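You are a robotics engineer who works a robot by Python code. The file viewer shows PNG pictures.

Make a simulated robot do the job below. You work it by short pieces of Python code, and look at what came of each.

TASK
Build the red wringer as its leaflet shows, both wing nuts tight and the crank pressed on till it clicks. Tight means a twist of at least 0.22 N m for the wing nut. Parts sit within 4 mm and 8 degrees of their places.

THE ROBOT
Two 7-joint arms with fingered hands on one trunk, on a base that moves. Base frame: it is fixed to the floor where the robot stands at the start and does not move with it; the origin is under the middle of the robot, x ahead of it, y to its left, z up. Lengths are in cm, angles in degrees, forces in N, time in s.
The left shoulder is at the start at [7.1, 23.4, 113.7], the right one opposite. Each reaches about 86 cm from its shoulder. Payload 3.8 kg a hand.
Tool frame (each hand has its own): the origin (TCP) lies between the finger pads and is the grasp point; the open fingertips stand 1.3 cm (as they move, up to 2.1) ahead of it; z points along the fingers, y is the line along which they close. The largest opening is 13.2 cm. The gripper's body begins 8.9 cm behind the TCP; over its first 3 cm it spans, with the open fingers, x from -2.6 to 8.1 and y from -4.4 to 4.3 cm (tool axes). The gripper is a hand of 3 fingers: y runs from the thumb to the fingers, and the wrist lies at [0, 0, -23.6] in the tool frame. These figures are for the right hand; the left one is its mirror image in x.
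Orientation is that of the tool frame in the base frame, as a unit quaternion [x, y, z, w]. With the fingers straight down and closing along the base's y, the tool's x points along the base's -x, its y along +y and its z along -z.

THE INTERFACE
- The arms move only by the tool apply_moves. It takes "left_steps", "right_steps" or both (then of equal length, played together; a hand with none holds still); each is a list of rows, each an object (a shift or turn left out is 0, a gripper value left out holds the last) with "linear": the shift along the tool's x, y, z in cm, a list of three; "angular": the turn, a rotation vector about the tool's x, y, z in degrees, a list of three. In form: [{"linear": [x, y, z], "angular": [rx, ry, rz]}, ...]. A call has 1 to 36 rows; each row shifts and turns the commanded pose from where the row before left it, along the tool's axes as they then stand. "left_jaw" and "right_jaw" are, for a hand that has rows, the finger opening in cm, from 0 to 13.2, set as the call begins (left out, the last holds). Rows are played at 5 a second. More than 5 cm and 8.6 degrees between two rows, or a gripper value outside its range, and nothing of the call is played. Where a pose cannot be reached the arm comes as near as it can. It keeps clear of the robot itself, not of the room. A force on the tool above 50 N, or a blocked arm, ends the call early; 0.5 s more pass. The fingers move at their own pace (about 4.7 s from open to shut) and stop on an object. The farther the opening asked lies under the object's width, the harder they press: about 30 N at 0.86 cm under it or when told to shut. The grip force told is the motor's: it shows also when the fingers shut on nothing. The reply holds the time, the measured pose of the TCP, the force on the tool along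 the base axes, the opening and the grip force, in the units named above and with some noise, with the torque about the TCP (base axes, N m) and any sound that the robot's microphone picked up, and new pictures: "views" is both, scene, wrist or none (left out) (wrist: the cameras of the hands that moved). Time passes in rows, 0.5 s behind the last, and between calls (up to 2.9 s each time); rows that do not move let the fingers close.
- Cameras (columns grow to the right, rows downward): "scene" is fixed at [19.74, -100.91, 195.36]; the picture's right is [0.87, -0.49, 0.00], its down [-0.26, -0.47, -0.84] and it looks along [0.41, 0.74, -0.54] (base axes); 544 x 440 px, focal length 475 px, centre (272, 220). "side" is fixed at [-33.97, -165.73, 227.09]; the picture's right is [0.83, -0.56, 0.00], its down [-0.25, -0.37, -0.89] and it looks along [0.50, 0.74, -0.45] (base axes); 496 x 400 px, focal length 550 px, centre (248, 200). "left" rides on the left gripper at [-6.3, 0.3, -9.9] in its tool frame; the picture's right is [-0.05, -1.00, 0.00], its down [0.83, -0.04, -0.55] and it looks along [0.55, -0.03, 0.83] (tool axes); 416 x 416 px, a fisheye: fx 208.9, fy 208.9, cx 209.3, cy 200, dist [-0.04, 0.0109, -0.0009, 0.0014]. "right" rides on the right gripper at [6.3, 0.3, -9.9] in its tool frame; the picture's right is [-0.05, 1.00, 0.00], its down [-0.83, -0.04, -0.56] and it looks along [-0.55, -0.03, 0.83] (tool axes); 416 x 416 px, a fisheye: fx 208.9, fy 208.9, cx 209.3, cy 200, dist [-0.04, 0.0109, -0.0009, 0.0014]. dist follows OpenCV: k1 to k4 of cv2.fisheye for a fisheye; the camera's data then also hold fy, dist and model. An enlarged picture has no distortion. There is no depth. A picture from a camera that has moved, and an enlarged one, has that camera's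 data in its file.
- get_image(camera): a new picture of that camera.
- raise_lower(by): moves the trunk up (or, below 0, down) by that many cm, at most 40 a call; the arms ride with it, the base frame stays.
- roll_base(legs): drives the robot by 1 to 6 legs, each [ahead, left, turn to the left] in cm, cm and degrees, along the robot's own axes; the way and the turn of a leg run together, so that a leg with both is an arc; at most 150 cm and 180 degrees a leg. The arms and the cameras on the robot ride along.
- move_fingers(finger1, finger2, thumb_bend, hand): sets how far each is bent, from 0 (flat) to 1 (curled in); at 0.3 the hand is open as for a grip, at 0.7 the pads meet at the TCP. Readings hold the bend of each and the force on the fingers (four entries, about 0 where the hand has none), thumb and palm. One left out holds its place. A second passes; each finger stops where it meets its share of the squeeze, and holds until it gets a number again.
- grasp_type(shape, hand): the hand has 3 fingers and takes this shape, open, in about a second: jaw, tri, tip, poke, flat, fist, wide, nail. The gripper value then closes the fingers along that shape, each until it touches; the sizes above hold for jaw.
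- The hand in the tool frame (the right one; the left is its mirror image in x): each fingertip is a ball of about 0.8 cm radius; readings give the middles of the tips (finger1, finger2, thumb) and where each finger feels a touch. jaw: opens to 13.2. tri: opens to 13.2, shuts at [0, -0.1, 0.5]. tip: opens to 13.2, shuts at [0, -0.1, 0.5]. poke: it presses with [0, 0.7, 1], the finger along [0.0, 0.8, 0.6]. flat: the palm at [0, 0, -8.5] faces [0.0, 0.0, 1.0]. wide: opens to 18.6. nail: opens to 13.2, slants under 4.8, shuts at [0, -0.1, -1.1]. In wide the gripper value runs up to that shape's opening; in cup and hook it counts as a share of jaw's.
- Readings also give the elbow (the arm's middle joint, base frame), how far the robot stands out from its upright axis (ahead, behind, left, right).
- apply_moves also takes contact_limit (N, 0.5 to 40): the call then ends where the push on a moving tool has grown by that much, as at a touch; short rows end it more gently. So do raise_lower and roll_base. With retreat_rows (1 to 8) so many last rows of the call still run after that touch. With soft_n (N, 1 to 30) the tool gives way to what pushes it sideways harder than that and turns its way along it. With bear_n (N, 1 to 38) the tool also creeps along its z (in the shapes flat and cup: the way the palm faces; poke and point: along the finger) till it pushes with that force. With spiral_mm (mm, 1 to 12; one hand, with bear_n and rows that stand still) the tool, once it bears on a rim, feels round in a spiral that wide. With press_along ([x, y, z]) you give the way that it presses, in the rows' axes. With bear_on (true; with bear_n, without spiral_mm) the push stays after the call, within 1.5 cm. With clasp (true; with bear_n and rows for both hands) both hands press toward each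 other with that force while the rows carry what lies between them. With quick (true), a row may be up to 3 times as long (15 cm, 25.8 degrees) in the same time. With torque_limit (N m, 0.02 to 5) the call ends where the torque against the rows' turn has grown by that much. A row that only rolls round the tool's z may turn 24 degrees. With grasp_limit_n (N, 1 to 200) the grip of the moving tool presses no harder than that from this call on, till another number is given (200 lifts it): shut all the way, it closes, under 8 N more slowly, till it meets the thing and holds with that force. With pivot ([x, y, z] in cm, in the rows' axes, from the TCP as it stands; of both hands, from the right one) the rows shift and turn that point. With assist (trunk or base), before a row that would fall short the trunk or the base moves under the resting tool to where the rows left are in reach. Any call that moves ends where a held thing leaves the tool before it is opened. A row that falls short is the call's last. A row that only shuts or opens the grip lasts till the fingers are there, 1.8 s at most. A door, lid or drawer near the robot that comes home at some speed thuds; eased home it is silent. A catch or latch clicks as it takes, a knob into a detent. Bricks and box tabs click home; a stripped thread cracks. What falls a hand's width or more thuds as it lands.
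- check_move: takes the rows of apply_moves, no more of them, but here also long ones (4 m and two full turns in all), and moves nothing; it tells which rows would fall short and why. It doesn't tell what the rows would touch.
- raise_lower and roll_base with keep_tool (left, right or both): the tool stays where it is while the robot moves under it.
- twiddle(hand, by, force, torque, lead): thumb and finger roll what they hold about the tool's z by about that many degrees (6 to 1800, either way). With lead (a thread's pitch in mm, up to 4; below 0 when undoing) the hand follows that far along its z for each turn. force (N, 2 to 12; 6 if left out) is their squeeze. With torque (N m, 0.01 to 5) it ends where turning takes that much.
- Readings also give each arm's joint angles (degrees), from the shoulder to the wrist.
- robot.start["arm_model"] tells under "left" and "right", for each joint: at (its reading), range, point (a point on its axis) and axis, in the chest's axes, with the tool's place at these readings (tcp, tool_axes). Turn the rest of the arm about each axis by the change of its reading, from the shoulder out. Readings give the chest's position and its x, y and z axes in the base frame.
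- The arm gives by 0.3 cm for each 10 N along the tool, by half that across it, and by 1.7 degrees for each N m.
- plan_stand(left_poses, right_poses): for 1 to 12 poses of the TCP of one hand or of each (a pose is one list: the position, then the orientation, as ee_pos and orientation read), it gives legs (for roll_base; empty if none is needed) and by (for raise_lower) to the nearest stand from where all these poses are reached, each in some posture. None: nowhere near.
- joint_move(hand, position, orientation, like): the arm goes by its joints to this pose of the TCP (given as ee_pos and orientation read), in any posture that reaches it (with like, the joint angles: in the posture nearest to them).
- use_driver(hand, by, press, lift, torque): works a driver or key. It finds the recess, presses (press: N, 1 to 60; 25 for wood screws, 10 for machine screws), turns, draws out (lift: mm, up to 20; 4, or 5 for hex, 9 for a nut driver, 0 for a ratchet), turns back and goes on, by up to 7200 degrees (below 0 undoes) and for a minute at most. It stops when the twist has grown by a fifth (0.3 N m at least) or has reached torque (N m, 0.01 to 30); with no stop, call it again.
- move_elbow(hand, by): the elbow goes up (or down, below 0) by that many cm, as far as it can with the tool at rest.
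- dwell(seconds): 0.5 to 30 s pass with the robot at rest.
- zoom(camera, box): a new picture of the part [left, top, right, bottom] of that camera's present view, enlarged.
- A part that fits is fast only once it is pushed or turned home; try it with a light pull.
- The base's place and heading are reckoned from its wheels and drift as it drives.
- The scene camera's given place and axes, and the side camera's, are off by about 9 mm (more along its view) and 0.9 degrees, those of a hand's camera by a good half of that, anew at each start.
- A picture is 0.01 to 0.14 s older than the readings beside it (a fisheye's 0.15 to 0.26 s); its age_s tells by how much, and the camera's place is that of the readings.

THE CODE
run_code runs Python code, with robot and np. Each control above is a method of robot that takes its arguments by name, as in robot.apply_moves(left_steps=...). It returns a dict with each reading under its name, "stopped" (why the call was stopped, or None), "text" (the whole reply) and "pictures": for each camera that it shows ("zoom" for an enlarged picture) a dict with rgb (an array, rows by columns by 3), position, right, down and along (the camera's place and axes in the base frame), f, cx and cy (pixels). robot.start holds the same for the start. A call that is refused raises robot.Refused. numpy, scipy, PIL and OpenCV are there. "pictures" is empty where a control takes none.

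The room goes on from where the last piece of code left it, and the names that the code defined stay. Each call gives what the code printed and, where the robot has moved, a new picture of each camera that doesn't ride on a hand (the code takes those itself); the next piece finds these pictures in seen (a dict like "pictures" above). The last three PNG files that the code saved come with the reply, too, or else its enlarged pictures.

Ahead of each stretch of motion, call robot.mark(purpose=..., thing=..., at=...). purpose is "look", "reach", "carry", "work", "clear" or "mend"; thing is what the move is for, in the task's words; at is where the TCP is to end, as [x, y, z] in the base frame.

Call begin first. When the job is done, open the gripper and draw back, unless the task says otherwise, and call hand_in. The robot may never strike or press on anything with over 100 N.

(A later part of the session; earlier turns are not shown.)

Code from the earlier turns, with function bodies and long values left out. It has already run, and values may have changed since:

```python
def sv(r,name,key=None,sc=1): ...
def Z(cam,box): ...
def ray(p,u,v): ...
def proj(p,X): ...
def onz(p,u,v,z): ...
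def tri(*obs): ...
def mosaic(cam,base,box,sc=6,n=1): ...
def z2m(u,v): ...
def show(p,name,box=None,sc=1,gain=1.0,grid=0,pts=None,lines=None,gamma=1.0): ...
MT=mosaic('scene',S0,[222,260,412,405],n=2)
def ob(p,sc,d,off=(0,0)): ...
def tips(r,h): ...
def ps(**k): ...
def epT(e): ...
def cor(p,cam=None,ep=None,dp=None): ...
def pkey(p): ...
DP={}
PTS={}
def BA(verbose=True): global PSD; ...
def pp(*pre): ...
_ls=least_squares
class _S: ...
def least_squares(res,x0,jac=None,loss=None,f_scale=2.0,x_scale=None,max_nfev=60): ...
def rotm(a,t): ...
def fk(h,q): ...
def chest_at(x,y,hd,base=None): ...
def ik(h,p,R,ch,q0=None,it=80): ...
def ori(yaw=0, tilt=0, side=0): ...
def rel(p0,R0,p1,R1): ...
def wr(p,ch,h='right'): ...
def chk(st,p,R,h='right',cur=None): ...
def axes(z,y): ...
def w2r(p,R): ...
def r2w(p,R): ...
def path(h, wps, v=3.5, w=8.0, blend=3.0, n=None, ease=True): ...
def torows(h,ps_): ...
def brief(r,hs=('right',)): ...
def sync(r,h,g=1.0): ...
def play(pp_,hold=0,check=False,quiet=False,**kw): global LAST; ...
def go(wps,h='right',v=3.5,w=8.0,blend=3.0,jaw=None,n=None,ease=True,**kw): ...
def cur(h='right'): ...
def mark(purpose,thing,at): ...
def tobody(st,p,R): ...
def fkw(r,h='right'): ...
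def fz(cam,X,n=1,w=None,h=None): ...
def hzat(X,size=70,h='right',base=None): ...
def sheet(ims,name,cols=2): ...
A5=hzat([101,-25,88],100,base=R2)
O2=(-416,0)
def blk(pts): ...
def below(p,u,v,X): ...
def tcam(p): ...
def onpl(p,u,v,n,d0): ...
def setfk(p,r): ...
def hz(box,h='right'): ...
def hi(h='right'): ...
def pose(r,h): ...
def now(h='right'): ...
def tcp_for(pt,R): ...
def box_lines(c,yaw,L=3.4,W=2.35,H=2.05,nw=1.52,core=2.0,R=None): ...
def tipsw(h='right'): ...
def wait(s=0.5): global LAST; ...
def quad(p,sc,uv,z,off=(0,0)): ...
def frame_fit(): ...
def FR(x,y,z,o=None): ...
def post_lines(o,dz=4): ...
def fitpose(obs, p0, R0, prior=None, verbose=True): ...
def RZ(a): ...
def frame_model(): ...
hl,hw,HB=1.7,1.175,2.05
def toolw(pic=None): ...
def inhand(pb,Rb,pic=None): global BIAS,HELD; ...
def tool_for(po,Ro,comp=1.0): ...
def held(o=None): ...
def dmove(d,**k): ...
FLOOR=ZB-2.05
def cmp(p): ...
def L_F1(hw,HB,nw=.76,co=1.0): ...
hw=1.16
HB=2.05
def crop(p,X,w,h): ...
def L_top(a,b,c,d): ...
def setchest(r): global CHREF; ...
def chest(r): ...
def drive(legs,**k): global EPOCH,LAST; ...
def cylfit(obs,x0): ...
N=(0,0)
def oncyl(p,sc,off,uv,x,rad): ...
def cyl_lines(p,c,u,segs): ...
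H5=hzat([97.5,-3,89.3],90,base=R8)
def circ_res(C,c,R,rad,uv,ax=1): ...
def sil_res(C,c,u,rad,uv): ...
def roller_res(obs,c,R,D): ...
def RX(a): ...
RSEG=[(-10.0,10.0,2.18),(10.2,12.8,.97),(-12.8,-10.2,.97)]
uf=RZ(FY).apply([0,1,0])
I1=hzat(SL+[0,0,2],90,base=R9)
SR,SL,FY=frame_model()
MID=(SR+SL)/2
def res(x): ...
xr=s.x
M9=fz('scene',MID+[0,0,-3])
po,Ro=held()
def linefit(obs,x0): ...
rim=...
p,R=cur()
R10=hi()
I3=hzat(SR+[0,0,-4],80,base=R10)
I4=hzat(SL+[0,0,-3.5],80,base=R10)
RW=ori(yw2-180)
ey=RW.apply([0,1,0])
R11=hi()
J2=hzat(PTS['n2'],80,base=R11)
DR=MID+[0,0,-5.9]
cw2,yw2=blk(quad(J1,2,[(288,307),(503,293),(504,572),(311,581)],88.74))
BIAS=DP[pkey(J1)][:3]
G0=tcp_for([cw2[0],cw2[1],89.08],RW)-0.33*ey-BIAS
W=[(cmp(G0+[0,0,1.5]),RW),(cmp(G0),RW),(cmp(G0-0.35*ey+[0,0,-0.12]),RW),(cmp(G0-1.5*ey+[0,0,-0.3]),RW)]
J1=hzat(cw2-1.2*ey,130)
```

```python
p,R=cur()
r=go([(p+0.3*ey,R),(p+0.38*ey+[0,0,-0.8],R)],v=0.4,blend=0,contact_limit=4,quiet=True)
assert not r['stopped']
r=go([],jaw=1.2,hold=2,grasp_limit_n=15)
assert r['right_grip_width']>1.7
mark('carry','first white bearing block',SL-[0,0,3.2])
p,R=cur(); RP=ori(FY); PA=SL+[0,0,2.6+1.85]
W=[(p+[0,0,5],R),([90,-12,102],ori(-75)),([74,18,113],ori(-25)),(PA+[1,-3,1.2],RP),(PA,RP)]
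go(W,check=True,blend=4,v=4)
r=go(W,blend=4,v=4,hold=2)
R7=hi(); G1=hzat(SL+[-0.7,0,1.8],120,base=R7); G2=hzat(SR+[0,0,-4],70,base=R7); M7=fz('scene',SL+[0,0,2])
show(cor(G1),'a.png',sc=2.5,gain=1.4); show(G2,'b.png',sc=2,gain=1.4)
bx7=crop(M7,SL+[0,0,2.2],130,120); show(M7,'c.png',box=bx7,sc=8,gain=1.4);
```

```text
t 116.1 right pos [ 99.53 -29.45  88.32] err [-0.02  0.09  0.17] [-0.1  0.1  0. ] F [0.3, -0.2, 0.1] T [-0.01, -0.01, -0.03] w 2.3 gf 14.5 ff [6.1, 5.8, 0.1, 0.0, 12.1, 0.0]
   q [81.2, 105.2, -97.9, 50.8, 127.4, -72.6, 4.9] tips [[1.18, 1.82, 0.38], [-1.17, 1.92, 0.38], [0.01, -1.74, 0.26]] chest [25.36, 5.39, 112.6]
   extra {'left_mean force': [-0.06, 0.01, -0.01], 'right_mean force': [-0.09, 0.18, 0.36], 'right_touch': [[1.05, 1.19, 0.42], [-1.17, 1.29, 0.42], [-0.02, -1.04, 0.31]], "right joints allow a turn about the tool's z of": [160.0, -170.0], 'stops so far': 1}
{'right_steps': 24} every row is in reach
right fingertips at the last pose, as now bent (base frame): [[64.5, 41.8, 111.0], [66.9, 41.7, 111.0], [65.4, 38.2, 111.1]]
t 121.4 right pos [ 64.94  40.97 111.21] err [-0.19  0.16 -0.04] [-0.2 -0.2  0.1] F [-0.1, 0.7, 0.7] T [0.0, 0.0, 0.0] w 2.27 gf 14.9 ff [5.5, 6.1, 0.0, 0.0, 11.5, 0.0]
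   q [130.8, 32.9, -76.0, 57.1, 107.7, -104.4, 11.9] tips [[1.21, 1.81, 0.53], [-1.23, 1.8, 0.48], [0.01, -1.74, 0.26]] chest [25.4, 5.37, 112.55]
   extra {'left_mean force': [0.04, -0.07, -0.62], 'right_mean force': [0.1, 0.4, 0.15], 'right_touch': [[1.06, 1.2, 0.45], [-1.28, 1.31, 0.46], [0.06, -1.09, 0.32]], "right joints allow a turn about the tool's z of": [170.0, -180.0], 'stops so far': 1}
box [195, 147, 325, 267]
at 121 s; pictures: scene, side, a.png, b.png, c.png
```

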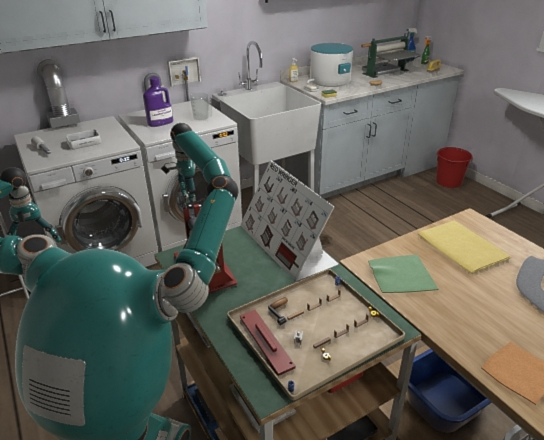

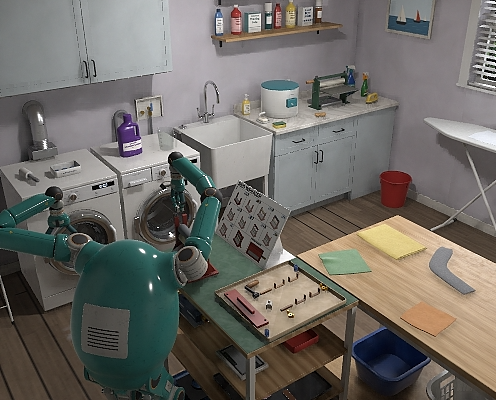

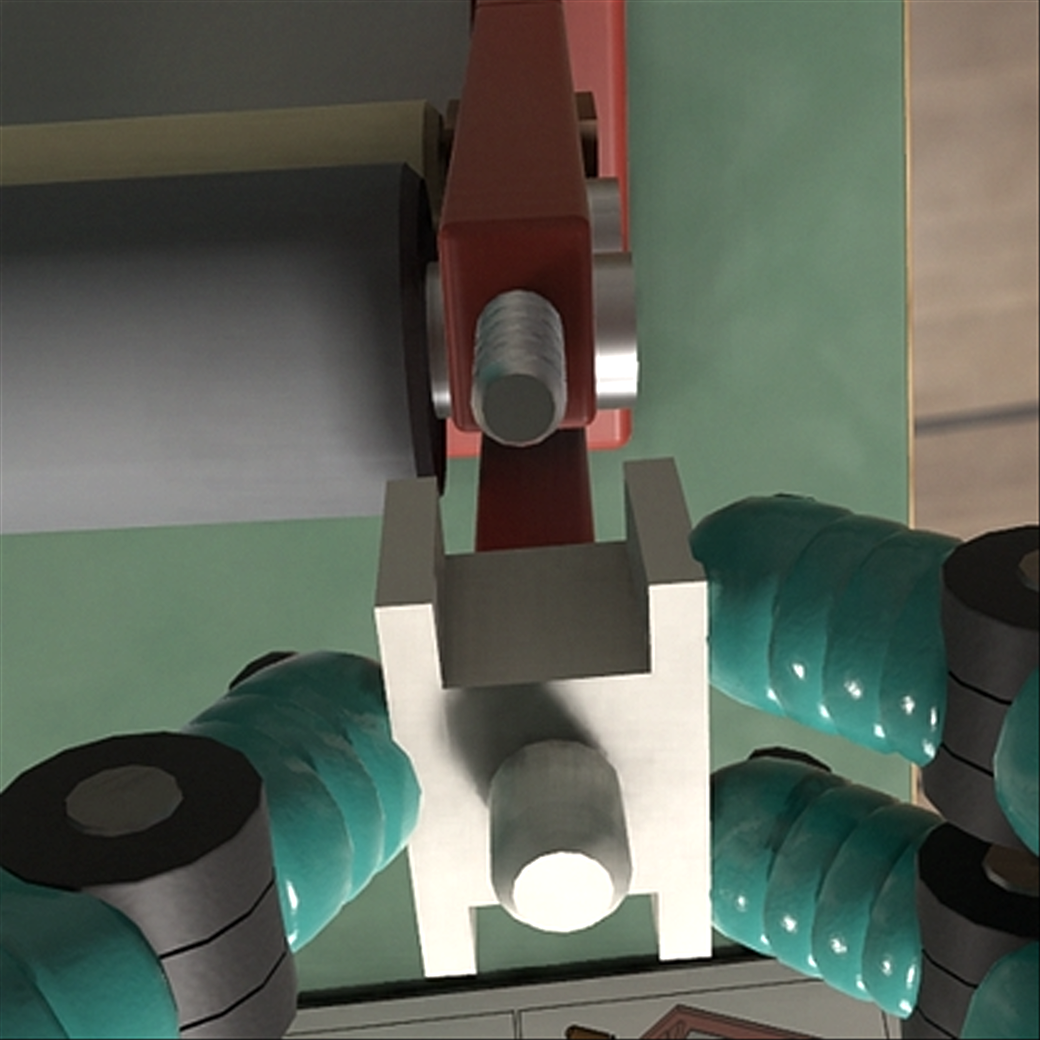

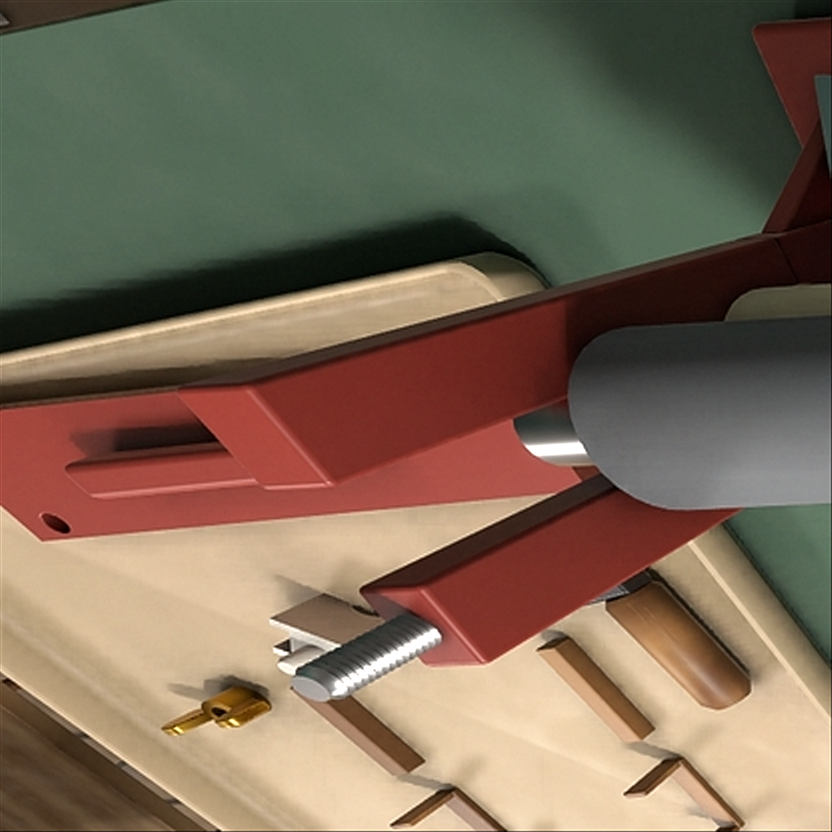

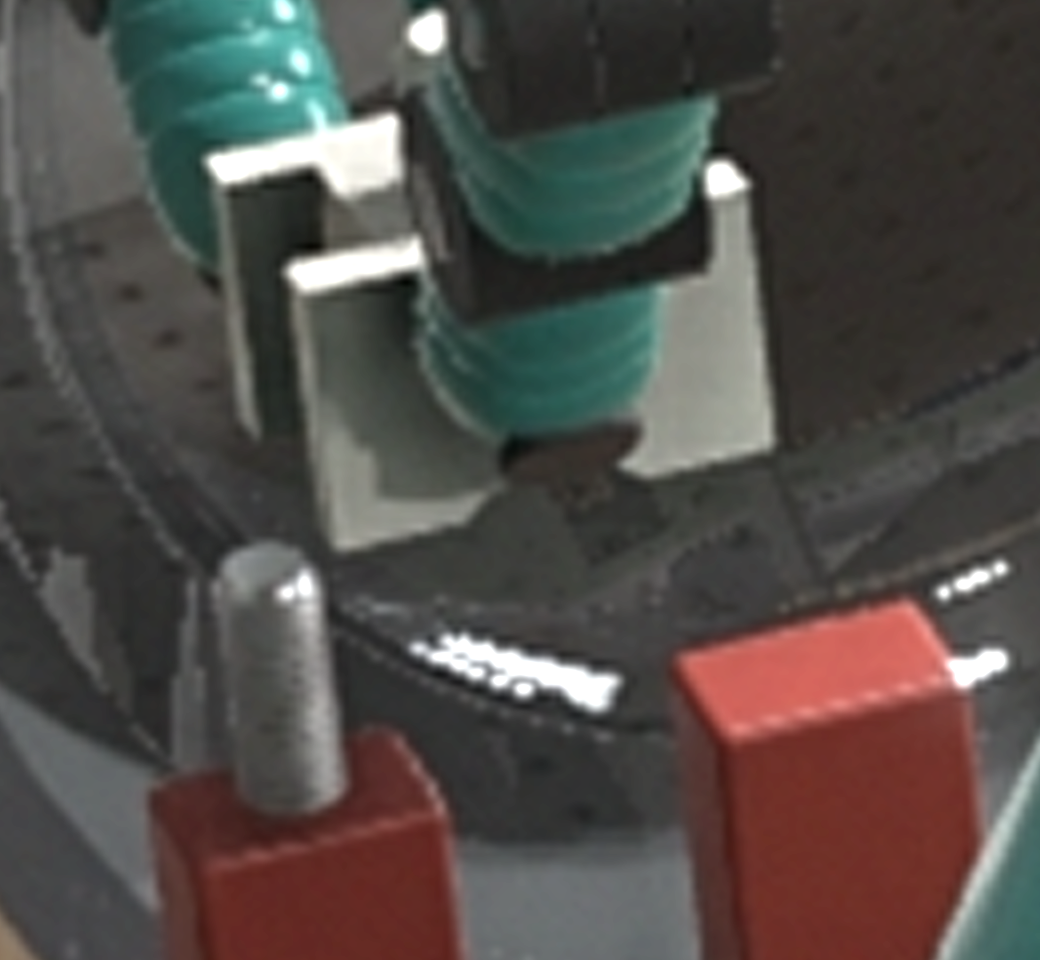

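```python
ob(G1,2.5,dict(pL1a=(439,227),pL1c=(589,217),pL1b=(454,434),pL1d=(597,425),st1=(519,408)))
ob(G2,2,dict(pR1a=(176,389),pR1b=(261,491),pR1c=(249,383),pR1d=(334,486),pR2a=(358,590),pR2b=(428,667),st2=(312,688),h2=(54,523),b3=(44,541),w1d=(271,618)))
BA(); SR,SL,FY=frame_model(); MID=(SR+SL)/2; print(DP[pkey(G1)].round(2))
def L_front(a,b,c,d,e,f): return [((-1,-.755,HB),*a),((-1,.755,HB),*b),((-hl,-hw,0),*c),((-hl,hw,0),*d),((-1,-.755,0),*e),((-1,.755,0),*f)]
bo=[(cor(G1),2.5,N,L_top((375,607),(707,580),(424,978),(712,957))+L_front((443,688),(650,673),(388,480),(673,457),(445,555),(625,540))+[((0,0,HB+1.2),562,892)]),
 (cor(M7),8,bx7[:2],[((-hl,-hw,HB),299,297),((-hl,hw,HB),204,157),((hl,-hw,HB),749,188),((-hl,-hw,0),338,553),((hl,-hw,0),777,443)])]
for o in (bo[:1],bo):
    pb,Rb=fitpose(o,SL+[0,0,2.6],RZ(FY)); print(RZ(-FY).apply(pb-SL).round(2),np.degrees((RZ(-FY)*Rb).as_rotvec()).round(1))
print('dark axle end y',[RZ(-FY).apply(onz(cor(G1),u_/2.5,v_/2.5,MID[2]-5.9+dz)-MID).round(2) for u_,v_,dz in ((637,330,0.9),)],'cream',RZ(-FY).apply(onz(cor(G1),620/2.5,235/2.5,MID[2]-10.25+.9)-MID).round(2))
```

```text
cost 161.5 910 408
  res k2d ('scene', np.float64(19.74)) [ 2.  -0.2]
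  res k1a ('right', np.float64(29.05)) [ 1.9 -0. ]
  res sL2 ('right', np.float64(29.05)) [-2.   0.7]
  res w1c ('right', np.float64(74.61)) [-2.3 -0.7]
  res w2c ('right', np.float64(74.61)) [-2.5  0.2]
  res st1 ('right', np.float64(55.28)) [1.7 1.5]
  res w1d ('right', np.float64(63.29)) [-0.1 -2.2]
  res w1a ('right', np.float64(63.29)) [ 0.6 -3.5]
scene [-0.22 -0.04 -1.78 -0.62 -0.05  0.71] [0.15 0.13 0.12 0.05 0.06 0.05]
side [ 0.    0.    0.06  0.46 -0.16  0.21] [0.24 0.19 0.18 0.04 0.06 0.05]
left [ 0.15  0.02  0.66  0.95 -0.71  0.01] [0.13 0.17 0.15 0.25 0.17 0.16]
right [-0.17  0.05 -0.68  0.05 -0.59  0.23] [0.03 0.04 0.05 0.04 0.04 0.05]
ep 1 [-0.01  0.87  0.58] [0.06 0.08 0.08]
ep 2 [0.07 1.03 1.02] [0.06 0.09 0.07]
frame [63.54 17.89 -4.    1.09  3.    0.69 22.98] rms 0.018
[ 0.03 -0.01  0.09 -0.12 -0.02 -0.  ]
fit rms 0.84 max 1.5 sd [0.02 0.01 0.04 0.31 0.32 0.26]
[-0.15  0.1   2.83] [-1.7  1.5  1.1]
fit rms 1.07 max 3.0 sd [0.01 0.01 0.02 0.3  0.29 0.25]
[-0.1   0.1   2.76] [-1.7  1.4  1.1]
dark axle end y [array([-0.36, 12.84, -5.  ])] cream [-0.37 12.84 -9.35]
at 121 s; pictures: none, as the robot has not moved
```

```python
inhand(pb,Rb,G1)
def insert_block(S,depth):
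    r=go([tool_for(S+[0,0,2.2],RZ(FY)),tool_for(S+[0,0,0.4],RZ(FY))],v=0.7,blend=0.3,hold=1,quiet=True); po,_=held(S)
    if np.abs(RZ(-FY).apply(po-S)[:2]).max()<0.18:
        r=go([tool_for(S+[0,0,0.25],RZ(FY),comp=0.8),tool_for(S+[0,0,-depth],RZ(FY),comp=0.8)],v=0.35,blend=0,contact_limit=4,hold=2); held(S)
    return r
r=insert_block(SL,4.2)
G3=hzat(SL+[-0.5,-1,-3],130); po,Ro=held(); show(cor(G3),'a.png',sc=2,gain=1.3,lines=post_lines(SL)); M9=fz('scene',SL+[0,-2,-2]); show(M9,'b.png',sc=2,gain=1.4);
```

```text
held [-0.06  0.01  1.75] bias [ 0.03 -0.04  0.1 ]
held rel [-0.04 -0.02  0.37] [-0.1  0.2  0.3]
t 126.3 right pos [ 64.99  40.78 104.34] err [-0.19  0.09  0.04] [-0.3  0.2  0. ] F [-0.4, -0.2, 0.6] T [-0.01, 0.01, 0.01] w 2.22 gf 15.3 ff [5.9, 6.1, 0.0, 0.0, 11.9, 0.0]
   q [124.7, 36.2, -78.2, 69.2, 104.6, -95.7, 18.8] tips [[1.21, 1.81, 0.53], [-1.23, 1.8, 0.48], [0.01, -1.74, 0.26]] chest [25.26, 5.41, 112.56]
   extra {'left_mean force': [0.29, 0.0, -0.21], 'right_mean force': [0.03, -0.11, -0.09], 'right_touch': [[1.07, 1.26, 0.39], [-1.22, 1.34, 0.42], [-0.05, -1.2, 0.25]], "right joints allow a turn about the tool's z of": [160.0, -190.0], 'stops so far': 1}
held rel [-0.01 -0.03 -4.1 ] [-0.1  0.1 -0.3]
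at 126 s; pictures: scene, side, a.png, b.png
```

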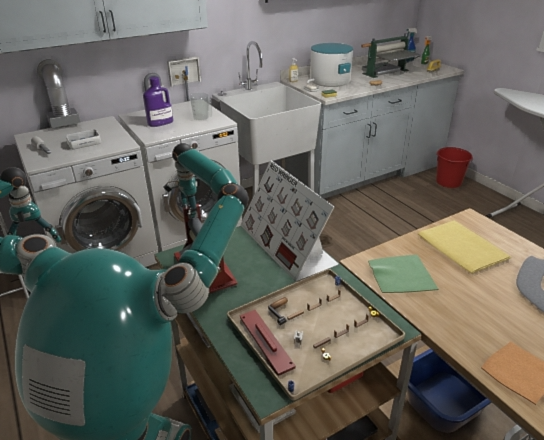

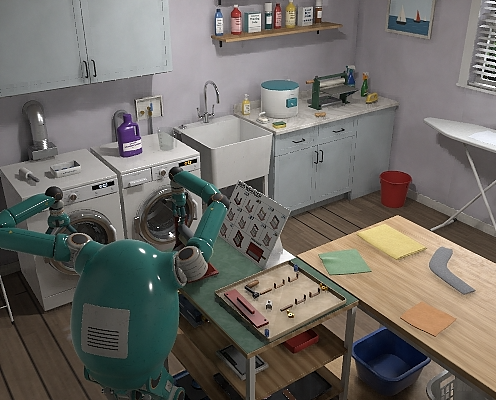

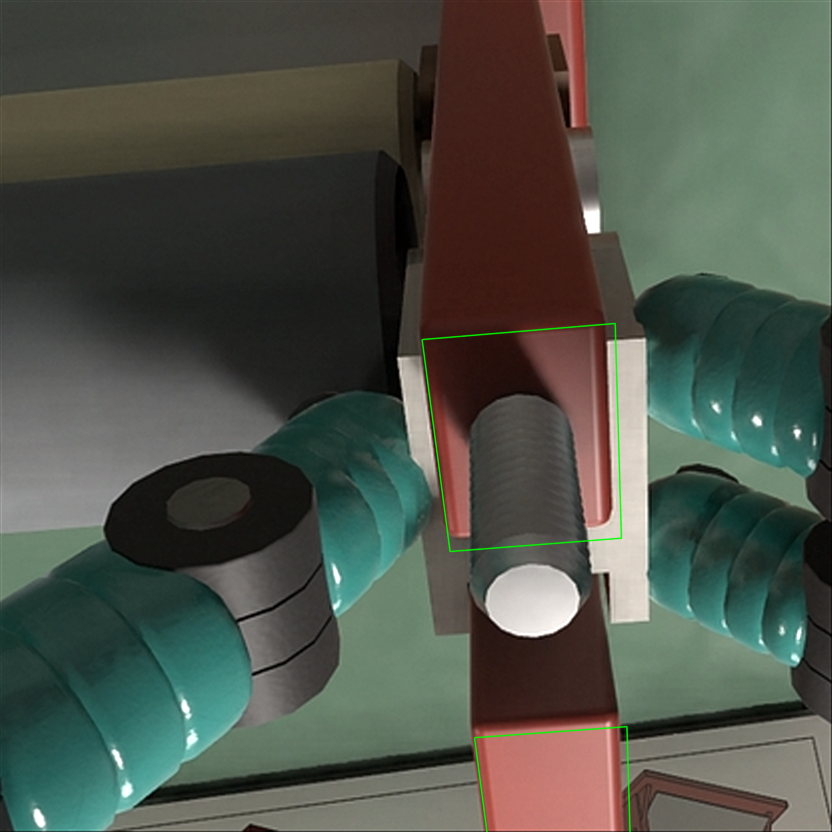

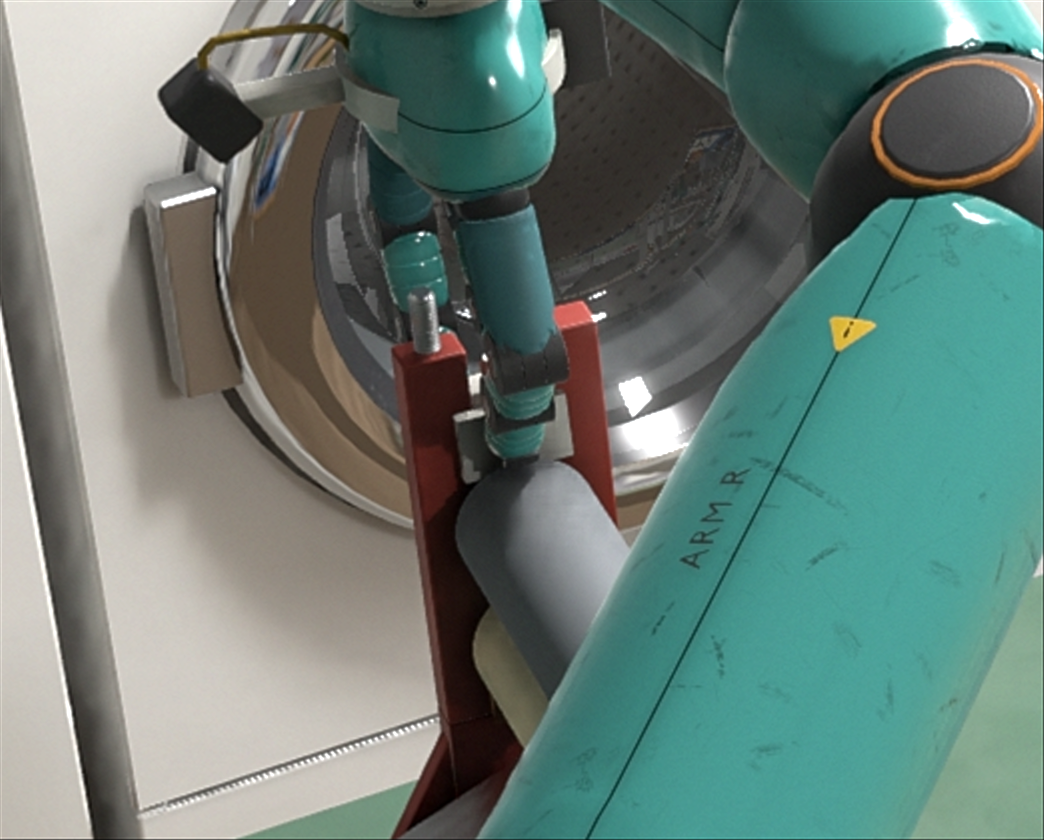

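```python
mark('clear','first white bearing block',SL+[0,0,5])
r=go([],jaw=3.3,hold=2,quiet=True)
G4=hzat(SL+[-0.5,-1,-3],130)
cw1,yw1=blk([PTS['w1'+x] for x in 'abcd']); RW=ori(yw1-180); G=tcp_for([cw1[0],cw1[1],FLOOR+1.45],RW); print(cw1,yw1)
p,R=cur()
W=[(p+[0,0,7.5],R),([71,25,113],ori(-25)),([78,-4,103],ori(-100)),(G+[0,0,4],RW)]
go(W+[(G,RW)],check=True,blend=3,v=4)
show(cor(G4),'a.png',sc=2,gain=1.3,lines=box_lines(SL-BIAS+[0,0,-3.05],FY)[:12]);
```

```text
[ 74.98307    -17.06639297  88.73664364] 48.41619033742445
{'right_steps': 22} every row is in reach
right fingertips at the last pose, as now bent (base frame): [[77.1, -18.9, 88.4], [75.4, -20.7, 88.4], [72.6, -16.5, 88.5]]
at 128 s; pictures: scene, side, a.png
```

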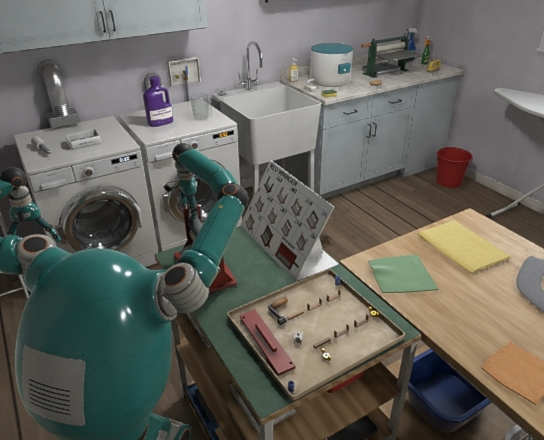

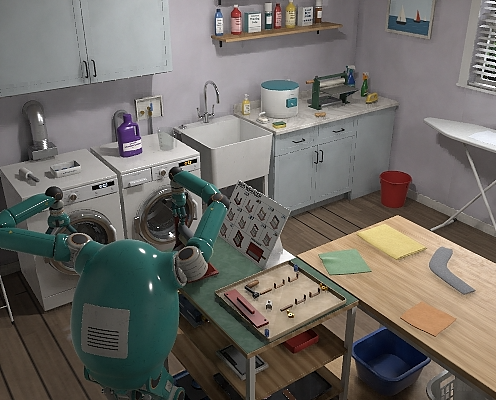

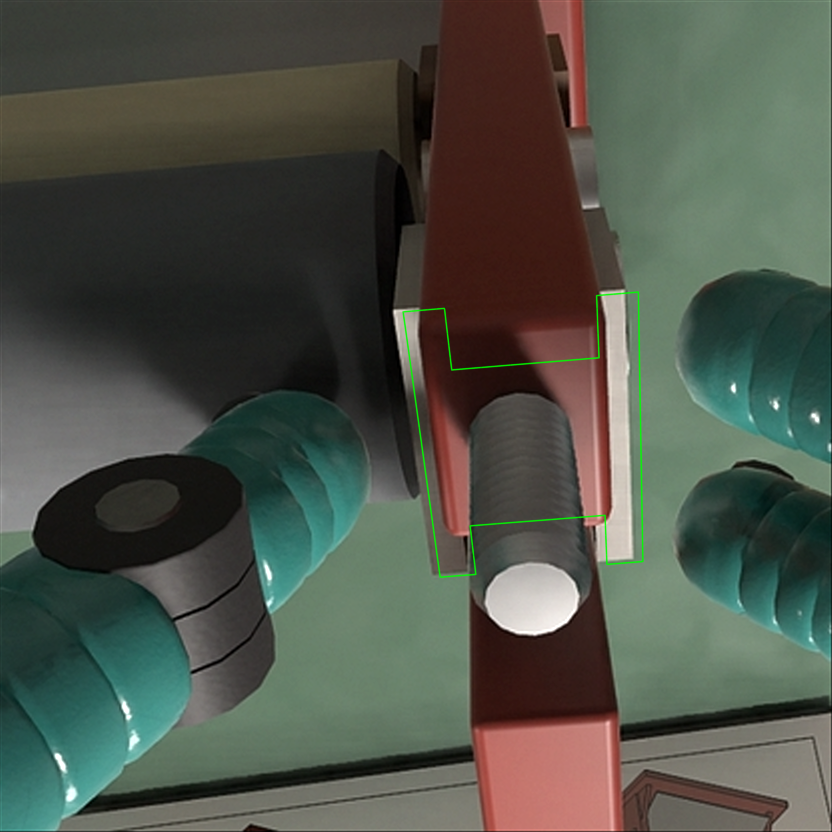

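```python
r=go(W[:1],quiet=True)
mark('reach','second white bearing block',G)
r=go(W[1:],blend=4,v=4,hold=2)
J1=hzat(cw1,110); show(cor(J1),'a.png',sc=2,lines=box_lines(cw1,yw1)[:12]);
```

```text
t 133.3 right pos [ 75.04 -17.08  92.67] err [0.02 0.02 0.11] [-0.1  0.   0.2] F [0.1, 0.4, 0.9] T [-0.02, 0.0, 0.01] w 3.43 gf 0.1 ff [0.0, 0.0, 0.0, 0.0, 0.1, 0.0]
   q [109.5, 142.0, -99.8, 130.1, 99.7, -79.5, 93.2] tips [[1.21, 2.49, 0.48], [-1.15, 2.38, 0.5], [0.05, -2.56, 0.4]] chest [25.28, 5.42, 112.47]
   extra {'left_mean force': [0.19, 0.27, -0.06], 'right_mean force': [-0.38, -0.16, -0.53], "right joints allow a turn about the tool's z of": [80.0, -260.0], 'stops so far': 1}
at 133 s; pictures: scene, side, a.png
```

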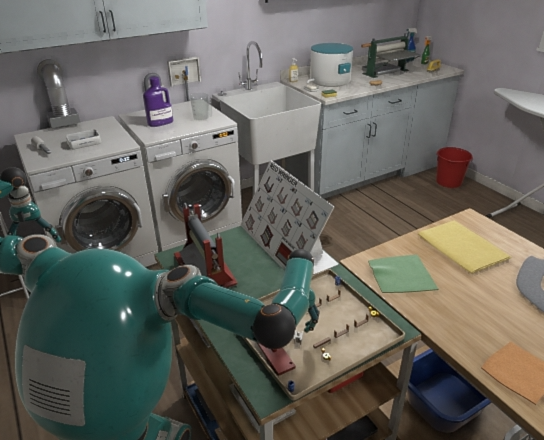

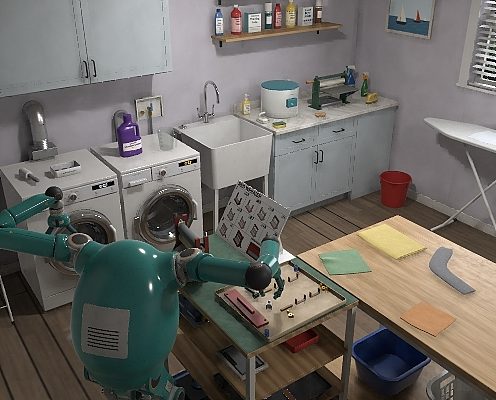

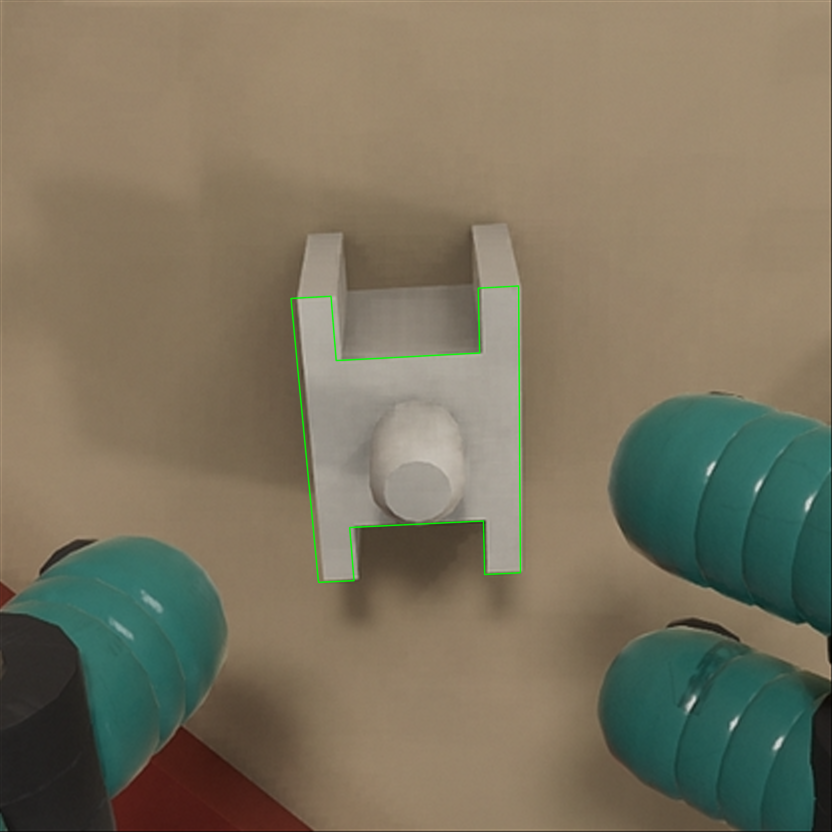

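```python
K1p=hzat([74,-6,88],110)
r=go([(cmp(G),RW)],v=0.8,contact_limit=4,quiet=True); assert not r['stopped']
r=go([],jaw=1.2,hold=2,grasp_limit_n=15); assert r['right_grip_width']>1.7
mark('carry','second white bearing block',SR-[0,0,2.5])
p,R=cur(); RP=ori(FY); PA=SR+[0,0,2.6+1.85]
W=[(p+[0.5,0.5,5],R),([76,-5,103],ori(-100)),([70,9,113],ori(-40)),(PA+[1,-2,1.2],ori(FY-6)),(PA,RP)]
go(W,check=True,blend=4,v=4)
r=go(W,blend=4,v=4,hold=2)
R7=hi(); G1=hzat(SR+[-0.7,0,1.8],120,base=R7); G2=hzat(SL+[0,0,-2],70,base=R7); M7=fz('scene',SR+[0,0,2])
show(cor(G1),'a.png',sc=2.5,gain=1.4); show(G2,'b.png',sc=2,gain=1.4)
bx7=crop(M7,SR+[0,0,2.2],130,120); show(M7,'c.png',box=bx7,sc=8,gain=1.4);
```

```text
t 136.8 right pos [ 74.97 -16.98  88.64] err [-0.03  0.15  0.19] [-0.1 -0.1  0.2] F [-0.6, -0.5, 0.7] T [0.03, 0.03, -0.01] w 2.14 gf 14.8 ff [6.2, 6.0, 0.1, 0.0, 12.3, 0.0]
   q [108.1, 139.8, -107.3, 130.6, 94.6, -71.8, 94.7] tips [[1.2, 1.7, 0.5], [-1.2, 1.86, 0.39], [0.03, -1.69, 0.28]] chest [25.27, 5.41, 112.48]
   extra {'left_mean force': [0.11, 0.06, -0.11], 'right_mean force': [-0.11, 0.16, 0.56], 'right_touch': [[1.21, 1.27, 0.49], [-1.15, 1.24, 0.51], [-0.05, -1.12, 0.3]], "right joints allow a turn about the tool's z of": [70.0, -260.0], 'stops so far': 1}
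{'right_steps': 19} every row is in reach
right fingertips at the last pose, as now bent (base frame): [[62.6, 18.9, 111.0], [65.0, 18.7, 111.0], [63.5, 15.3, 111.2]]
t 141.0 right pos [ 63.53  18.07 111.33] err [-0.    0.18  0.08] [-0.1  0.2  0.1] F [-0.2, -0.7, 0.2] T [-0.03, 0.0, -0.01] w 2.12 gf 15.2 ff [6.3, 6.2, 0.0, 0.1, 12.4, 0.0]
   q [128.3, 73.8, -70.1, 114.2, 121.5, -101.4, 30.1] tips [[1.2, 1.7, 0.5], [-1.2, 1.86, 0.39], [0.03, -1.69, 0.28]] chest [25.47, 5.35, 112.41]
   extra {'left_mean force': [-0.3, 0.12, 0.27], 'right_mean force': [-0.02, 0.51, -0.5], 'right_touch': [[1.21, 1.18, 0.5], [-1.04, 1.22, 0.5], [-0.02, -1.09, 0.25]], "right joints allow a turn about the tool's z of": [150.0, -210.0], 'stops so far': 1}
box [198, 151, 328, 271]
at 141 s; pictures: scene, side, a.png, b.png, c.png
```

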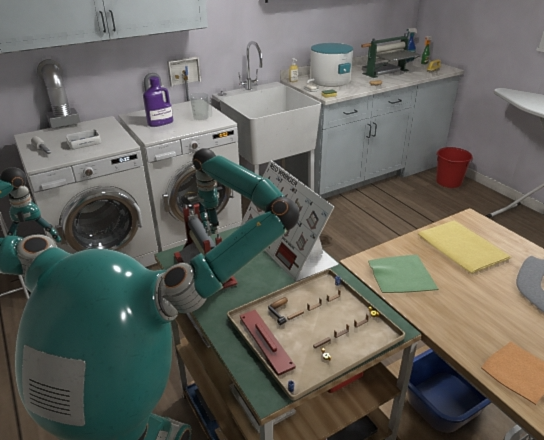

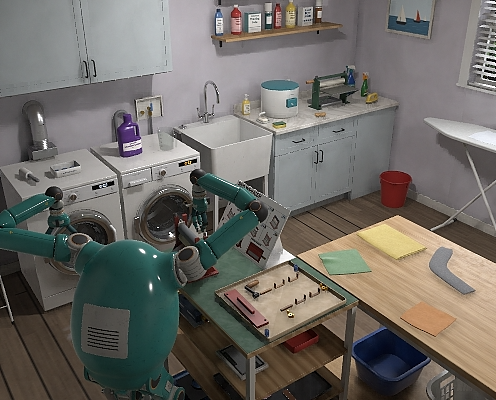

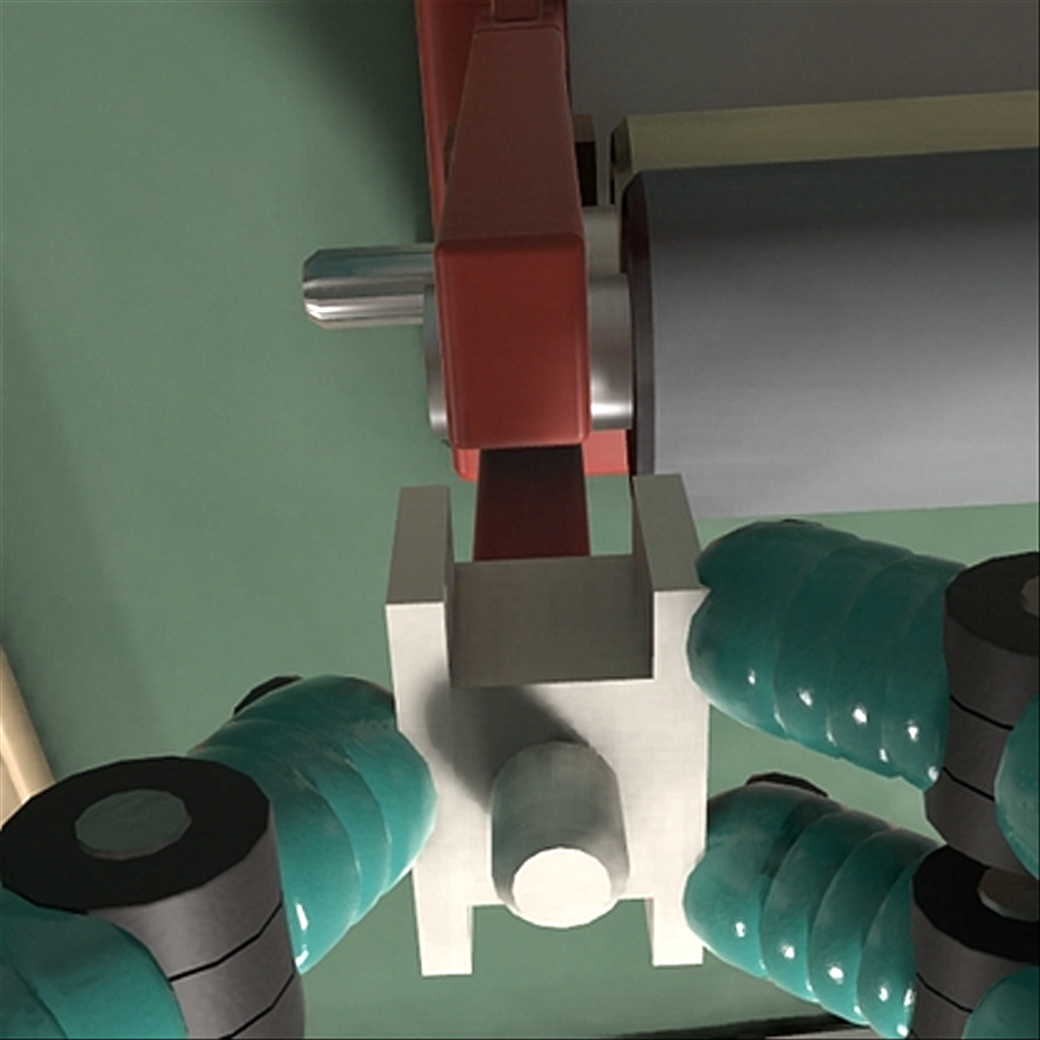

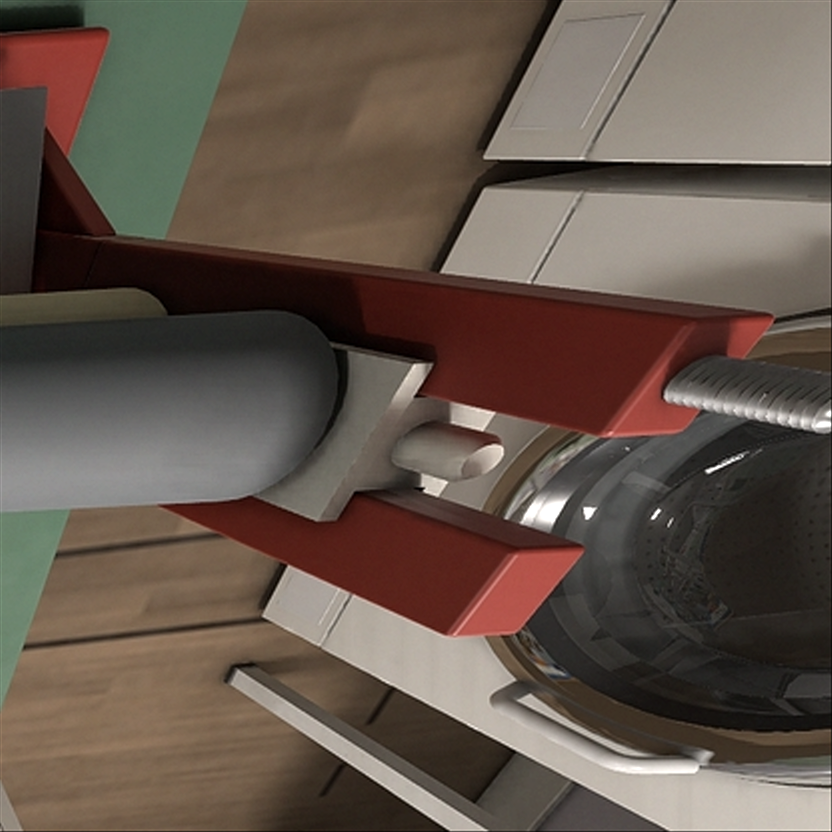

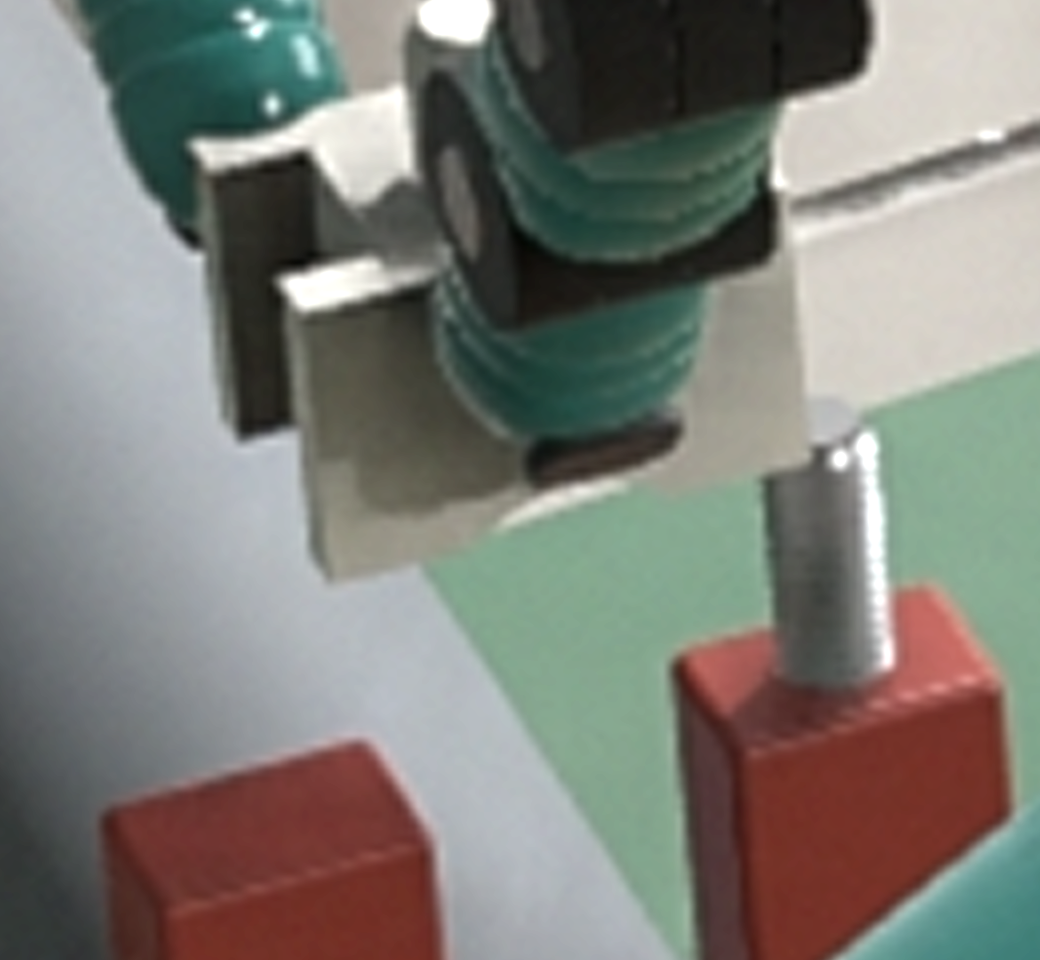

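```python
ob(G1,2.5,dict(pR1a=(435,243),pR1c=(585,236),pR1b=(450,451),pR1d=(593,445),sR1=(476,30)))
ob(G2,2,dict(pL1a=(690,317),pL1c=(778,314),pL1b=(603,437),pL1d=(679,434),pL2a=(513,548),pL2c=(587,546),pL2b=(449,637),pL2d=(516,635),pl1=(47,86),wa2=(484,159)))
BA(); SR,SL,FY=frame_model(); MID=(SR+SL)/2; print(DP[pkey(G1)].round(2))
GPIN=G1
bo=[(cor(G1),2.5,N,L_top((385,605),(708,588),(422,976),(703,963))+L_front((452,687),(654,678),(401,488),(681,473),(454,563),(632,554))+[((0,0,HB+1.2),561,887)]),
 (cor(M7),8,bx7[:2],[((-hl,-hw,HB),298,314),((-hl,hw,HB),189,140),((-hl,-hw,0),331,584),((hl,-hw,0),812,458)])]
for o in (bo[:1],bo):
    pb,Rb=fitpose(o,SR+[0,0,2.6],RZ(FY)); print(RZ(-FY).apply(pb-SR).round(2),np.degrees((RZ(-FY)*Rb).as_rotvec()).round(1))
pl,Rl=fitpose([(cor(G2),2,N,[((-hl,-hw,HB),417,361),((hl,-hw,HB),321,520),((0,0,HB+1.2),482,462)])],SL+[0,0,-5.1],RZ(FY),prior=[.1,.05,1,1,1,1]); print('left white',RZ(-FY).apply(pl-SL).round(2))
```

```text
cost 172.3 946 414
  res k2d ('scene', np.float64(19.74)) [ 2.1 -0.2]
  res k1a ('right', np.float64(29.05)) [ 2. -0.]
  res sL2 ('right', np.float64(29.05)) [-2.   0.7]
  res w1c ('right', np.float64(74.61)) [-2.3 -0.8]
  res w2c ('right', np.float64(74.61)) [-2.5  0.2]
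  res st1 ('right', np.float64(55.28)) [1.7 1.6]
  res w1d ('right', np.float64(63.29)) [-0.1 -2.1]
  res w1a ('right', np.float64(63.29)) [ 0.6 -3.5]
scene [-0.21 -0.12 -1.78 -0.66 -0.06  0.71] [0.15 0.12 0.11 0.04 0.06 0.05]
side [ 0.03 -0.13  0.04  0.43 -0.17  0.22] [0.23 0.18 0.18 0.04 0.06 0.04]
left [ 0.12  0.01  0.65  0.89 -0.68  0.03] [0.13 0.16 0.15 0.24 0.16 0.16]
right [-0.16  0.04 -0.69  0.02 -0.58  0.22] [0.03 0.04 0.05 0.04 0.04 0.05]
ep 1 [-0.01  0.87  0.56] [0.06 0.08 0.08]
ep 2 [0.05 1.03 1.01] [0.06 0.08 0.07]
frame [63.53 17.9  -4.    1.08  3.    0.68 22.97] rms 0.014
[-0.06 -0.    0.04  0.01 -0.12  0.06]
fit rms 0.82 max 1.6 sd [0.02 0.01 0.04 0.31 0.33 0.26]
[-0.05  0.18  2.62] [-1.   0.9 -0.5]
fit rms 0.91 max 2.1 sd [0.01 0.01 0.02 0.31 0.3  0.25]
[-0.02  0.18  2.55] [-1.   0.9 -0.5]
fit rms 1.11 max 1.6 sd [0.04 0.05 0.06 0.95 0.68 0.71]
left white [-0.01  0.01 -5.08]
at 141 s; pictures: none, as the robot has not moved
```

```python
inhand(pb,Rb,G1)
r=insert_block(SR,4.5); po,Ro=held()
if po[2]-SR[2]<-4.0:
    mark('clear','second white bearing block',SR+[0,0,5])
    r=go([],jaw=3.2,hold=2,quiet=True)
G3=hzat(SR+[-0.5,0,-3],130); show(cor(G3),'a.png',sc=2,gain=1.3,lines=[(a-BIAS,b-BIAS) for a,b in post_lines(SR)]+box_lines(SR-BIAS+[0,0,-3.03],FY)[:12]);
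```

```text
held [-0.04  0.01  2.05] bias [-0.04  0.01  0.06]
held rel [-0.05 -0.1   0.4 ] [ 0.  -0.1 -0. ]
t 143.6 right pos [ 63.51  17.89 108.77] err [-0.03  0.11  4.56] [ 0.1 -0.  -0. ] F [-0.3, -0.5, 0.1] T [-0.02, 0.01, 0.0] w 2.12 gf 15.1 ff [6.3, 6.1, 0.1, 0.1, 13.0, 0.1]
   q [127.0, 75.3, -72.1, 118.8, 118.6, -97.2, 30.6] tips [[1.2, 1.7, 0.5], [-1.2, 1.86, 0.39], [0.03, -1.69, 0.28]] chest [25.45, 5.34, 112.42]
STOPPED: stopped in row 4 (right hand): the force on the tool changed by as much as was asked; the commanded pose now lies on the row's line, as far along as the tool got
   extra {'right_touch': [[1.23, 1.15, 0.56], [-1.04, 1.19, 0.53], [-0.04, -1.12, 0.31]], "right joints allow a turn about the tool's z of": [150.0, -210.0], 'stops so far': 1, 'stopped in row 4 (right hand)': "the force on the tool changed by as much as was asked; the commanded pose now lies on the row's line, as far along as the tool got"}
held rel [ 0.02  0.04 -0.  ] [ 0.1 -0.1 -0.1]
at 144 s; pictures: scene, side, a.png
```

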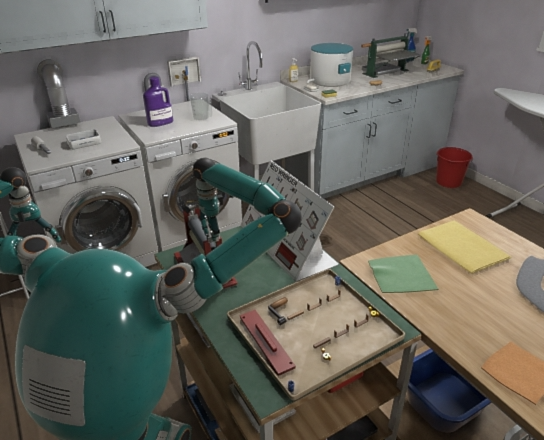

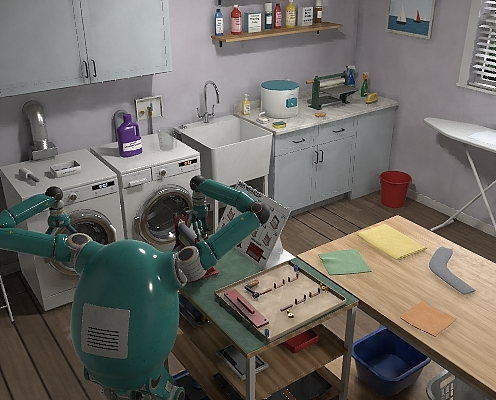

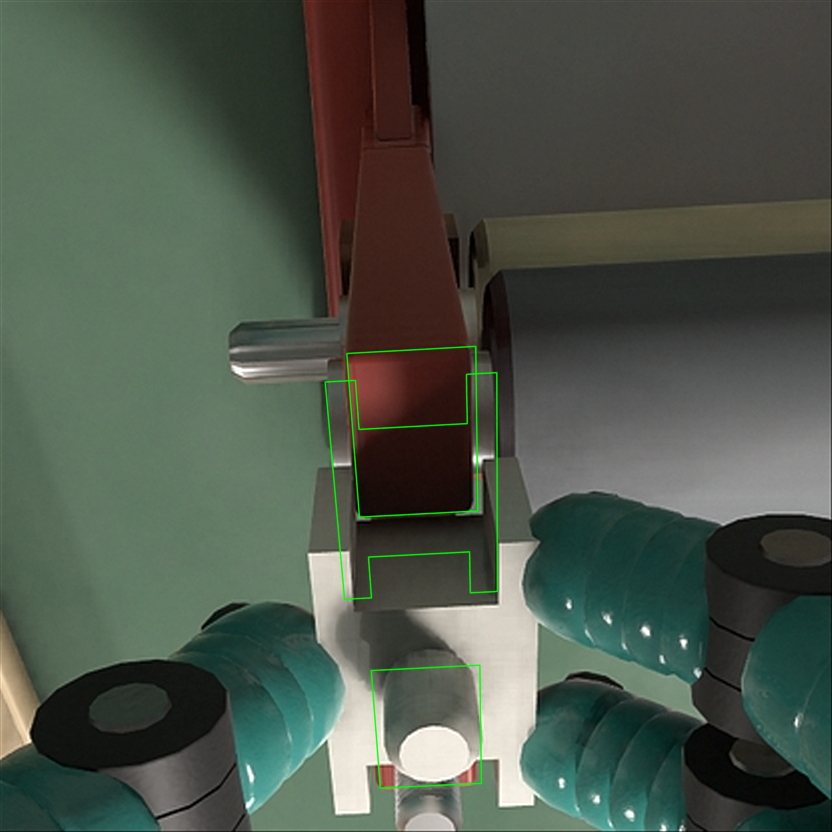

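```python
r=dmove([[0,-0.07,0.08],[0,-0.07,-4.45]],v=0.3,blend=0,contact_limit=4,hold=1); po,Ro=held(SR)
if po[2]-SR[2]<-4.0:
    mark('clear','second white bearing block',SR+[0,0,5])
    r=go([],jaw=3.2,hold=2,quiet=True)
G3=hzat(SR+[-0.5,0,-3],130); show(cor(G3),'a.png',sc=2,gain=1.3,lines=box_lines(SR-BIAS+[0,0,-3.03],FY)[:12])
# spring size from the earlier close picture
print(PTS['sp2'],np.round(quad(H5,2,[(1262,314),(1207,441),(1185,403),(1285,349)],PTS['sp2'][2],O2),2))
```

```text
t 147.5 right pos [ 63.41  17.8  104.31] err [-0.1  -0.03 -0.02] [ 0. -0.  0.] F [-0.6, 0.4, 1.2] T [-0.02, 0.03, -0.02] w 2.09 gf 15.5 ff [6.6, 6.4, 0.1, 0.0, 12.8, 0.0]
   q [122.1, 75.7, -73.5, 123.6, 113.8, -92.4, 32.3] tips [[1.2, 1.7, 0.5], [-1.2, 1.86, 0.39], [0.03, -1.69, 0.28]] chest [25.46, 5.36, 112.42]
   extra {'right_touch': [[1.23, 1.2, 0.53], [-1.03, 1.19, 0.56], [-0.03, -1.13, 0.34]], "right joints allow a turn about the tool's z of": [140.0, -210.0], 'stops so far': 1}
held rel [-0.07 -0.06 -4.47] [ 0.2 -0.1 -0.1]
[100.57783151  -1.99291822  89.46026595] [[100.54  -1.21  89.46]
 [100.55  -2.92  89.46]
 [ 99.71  -2.37  89.46]
 [101.34  -1.66  89.46]]
at 149 s; pictures: scene, side, a.png
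```

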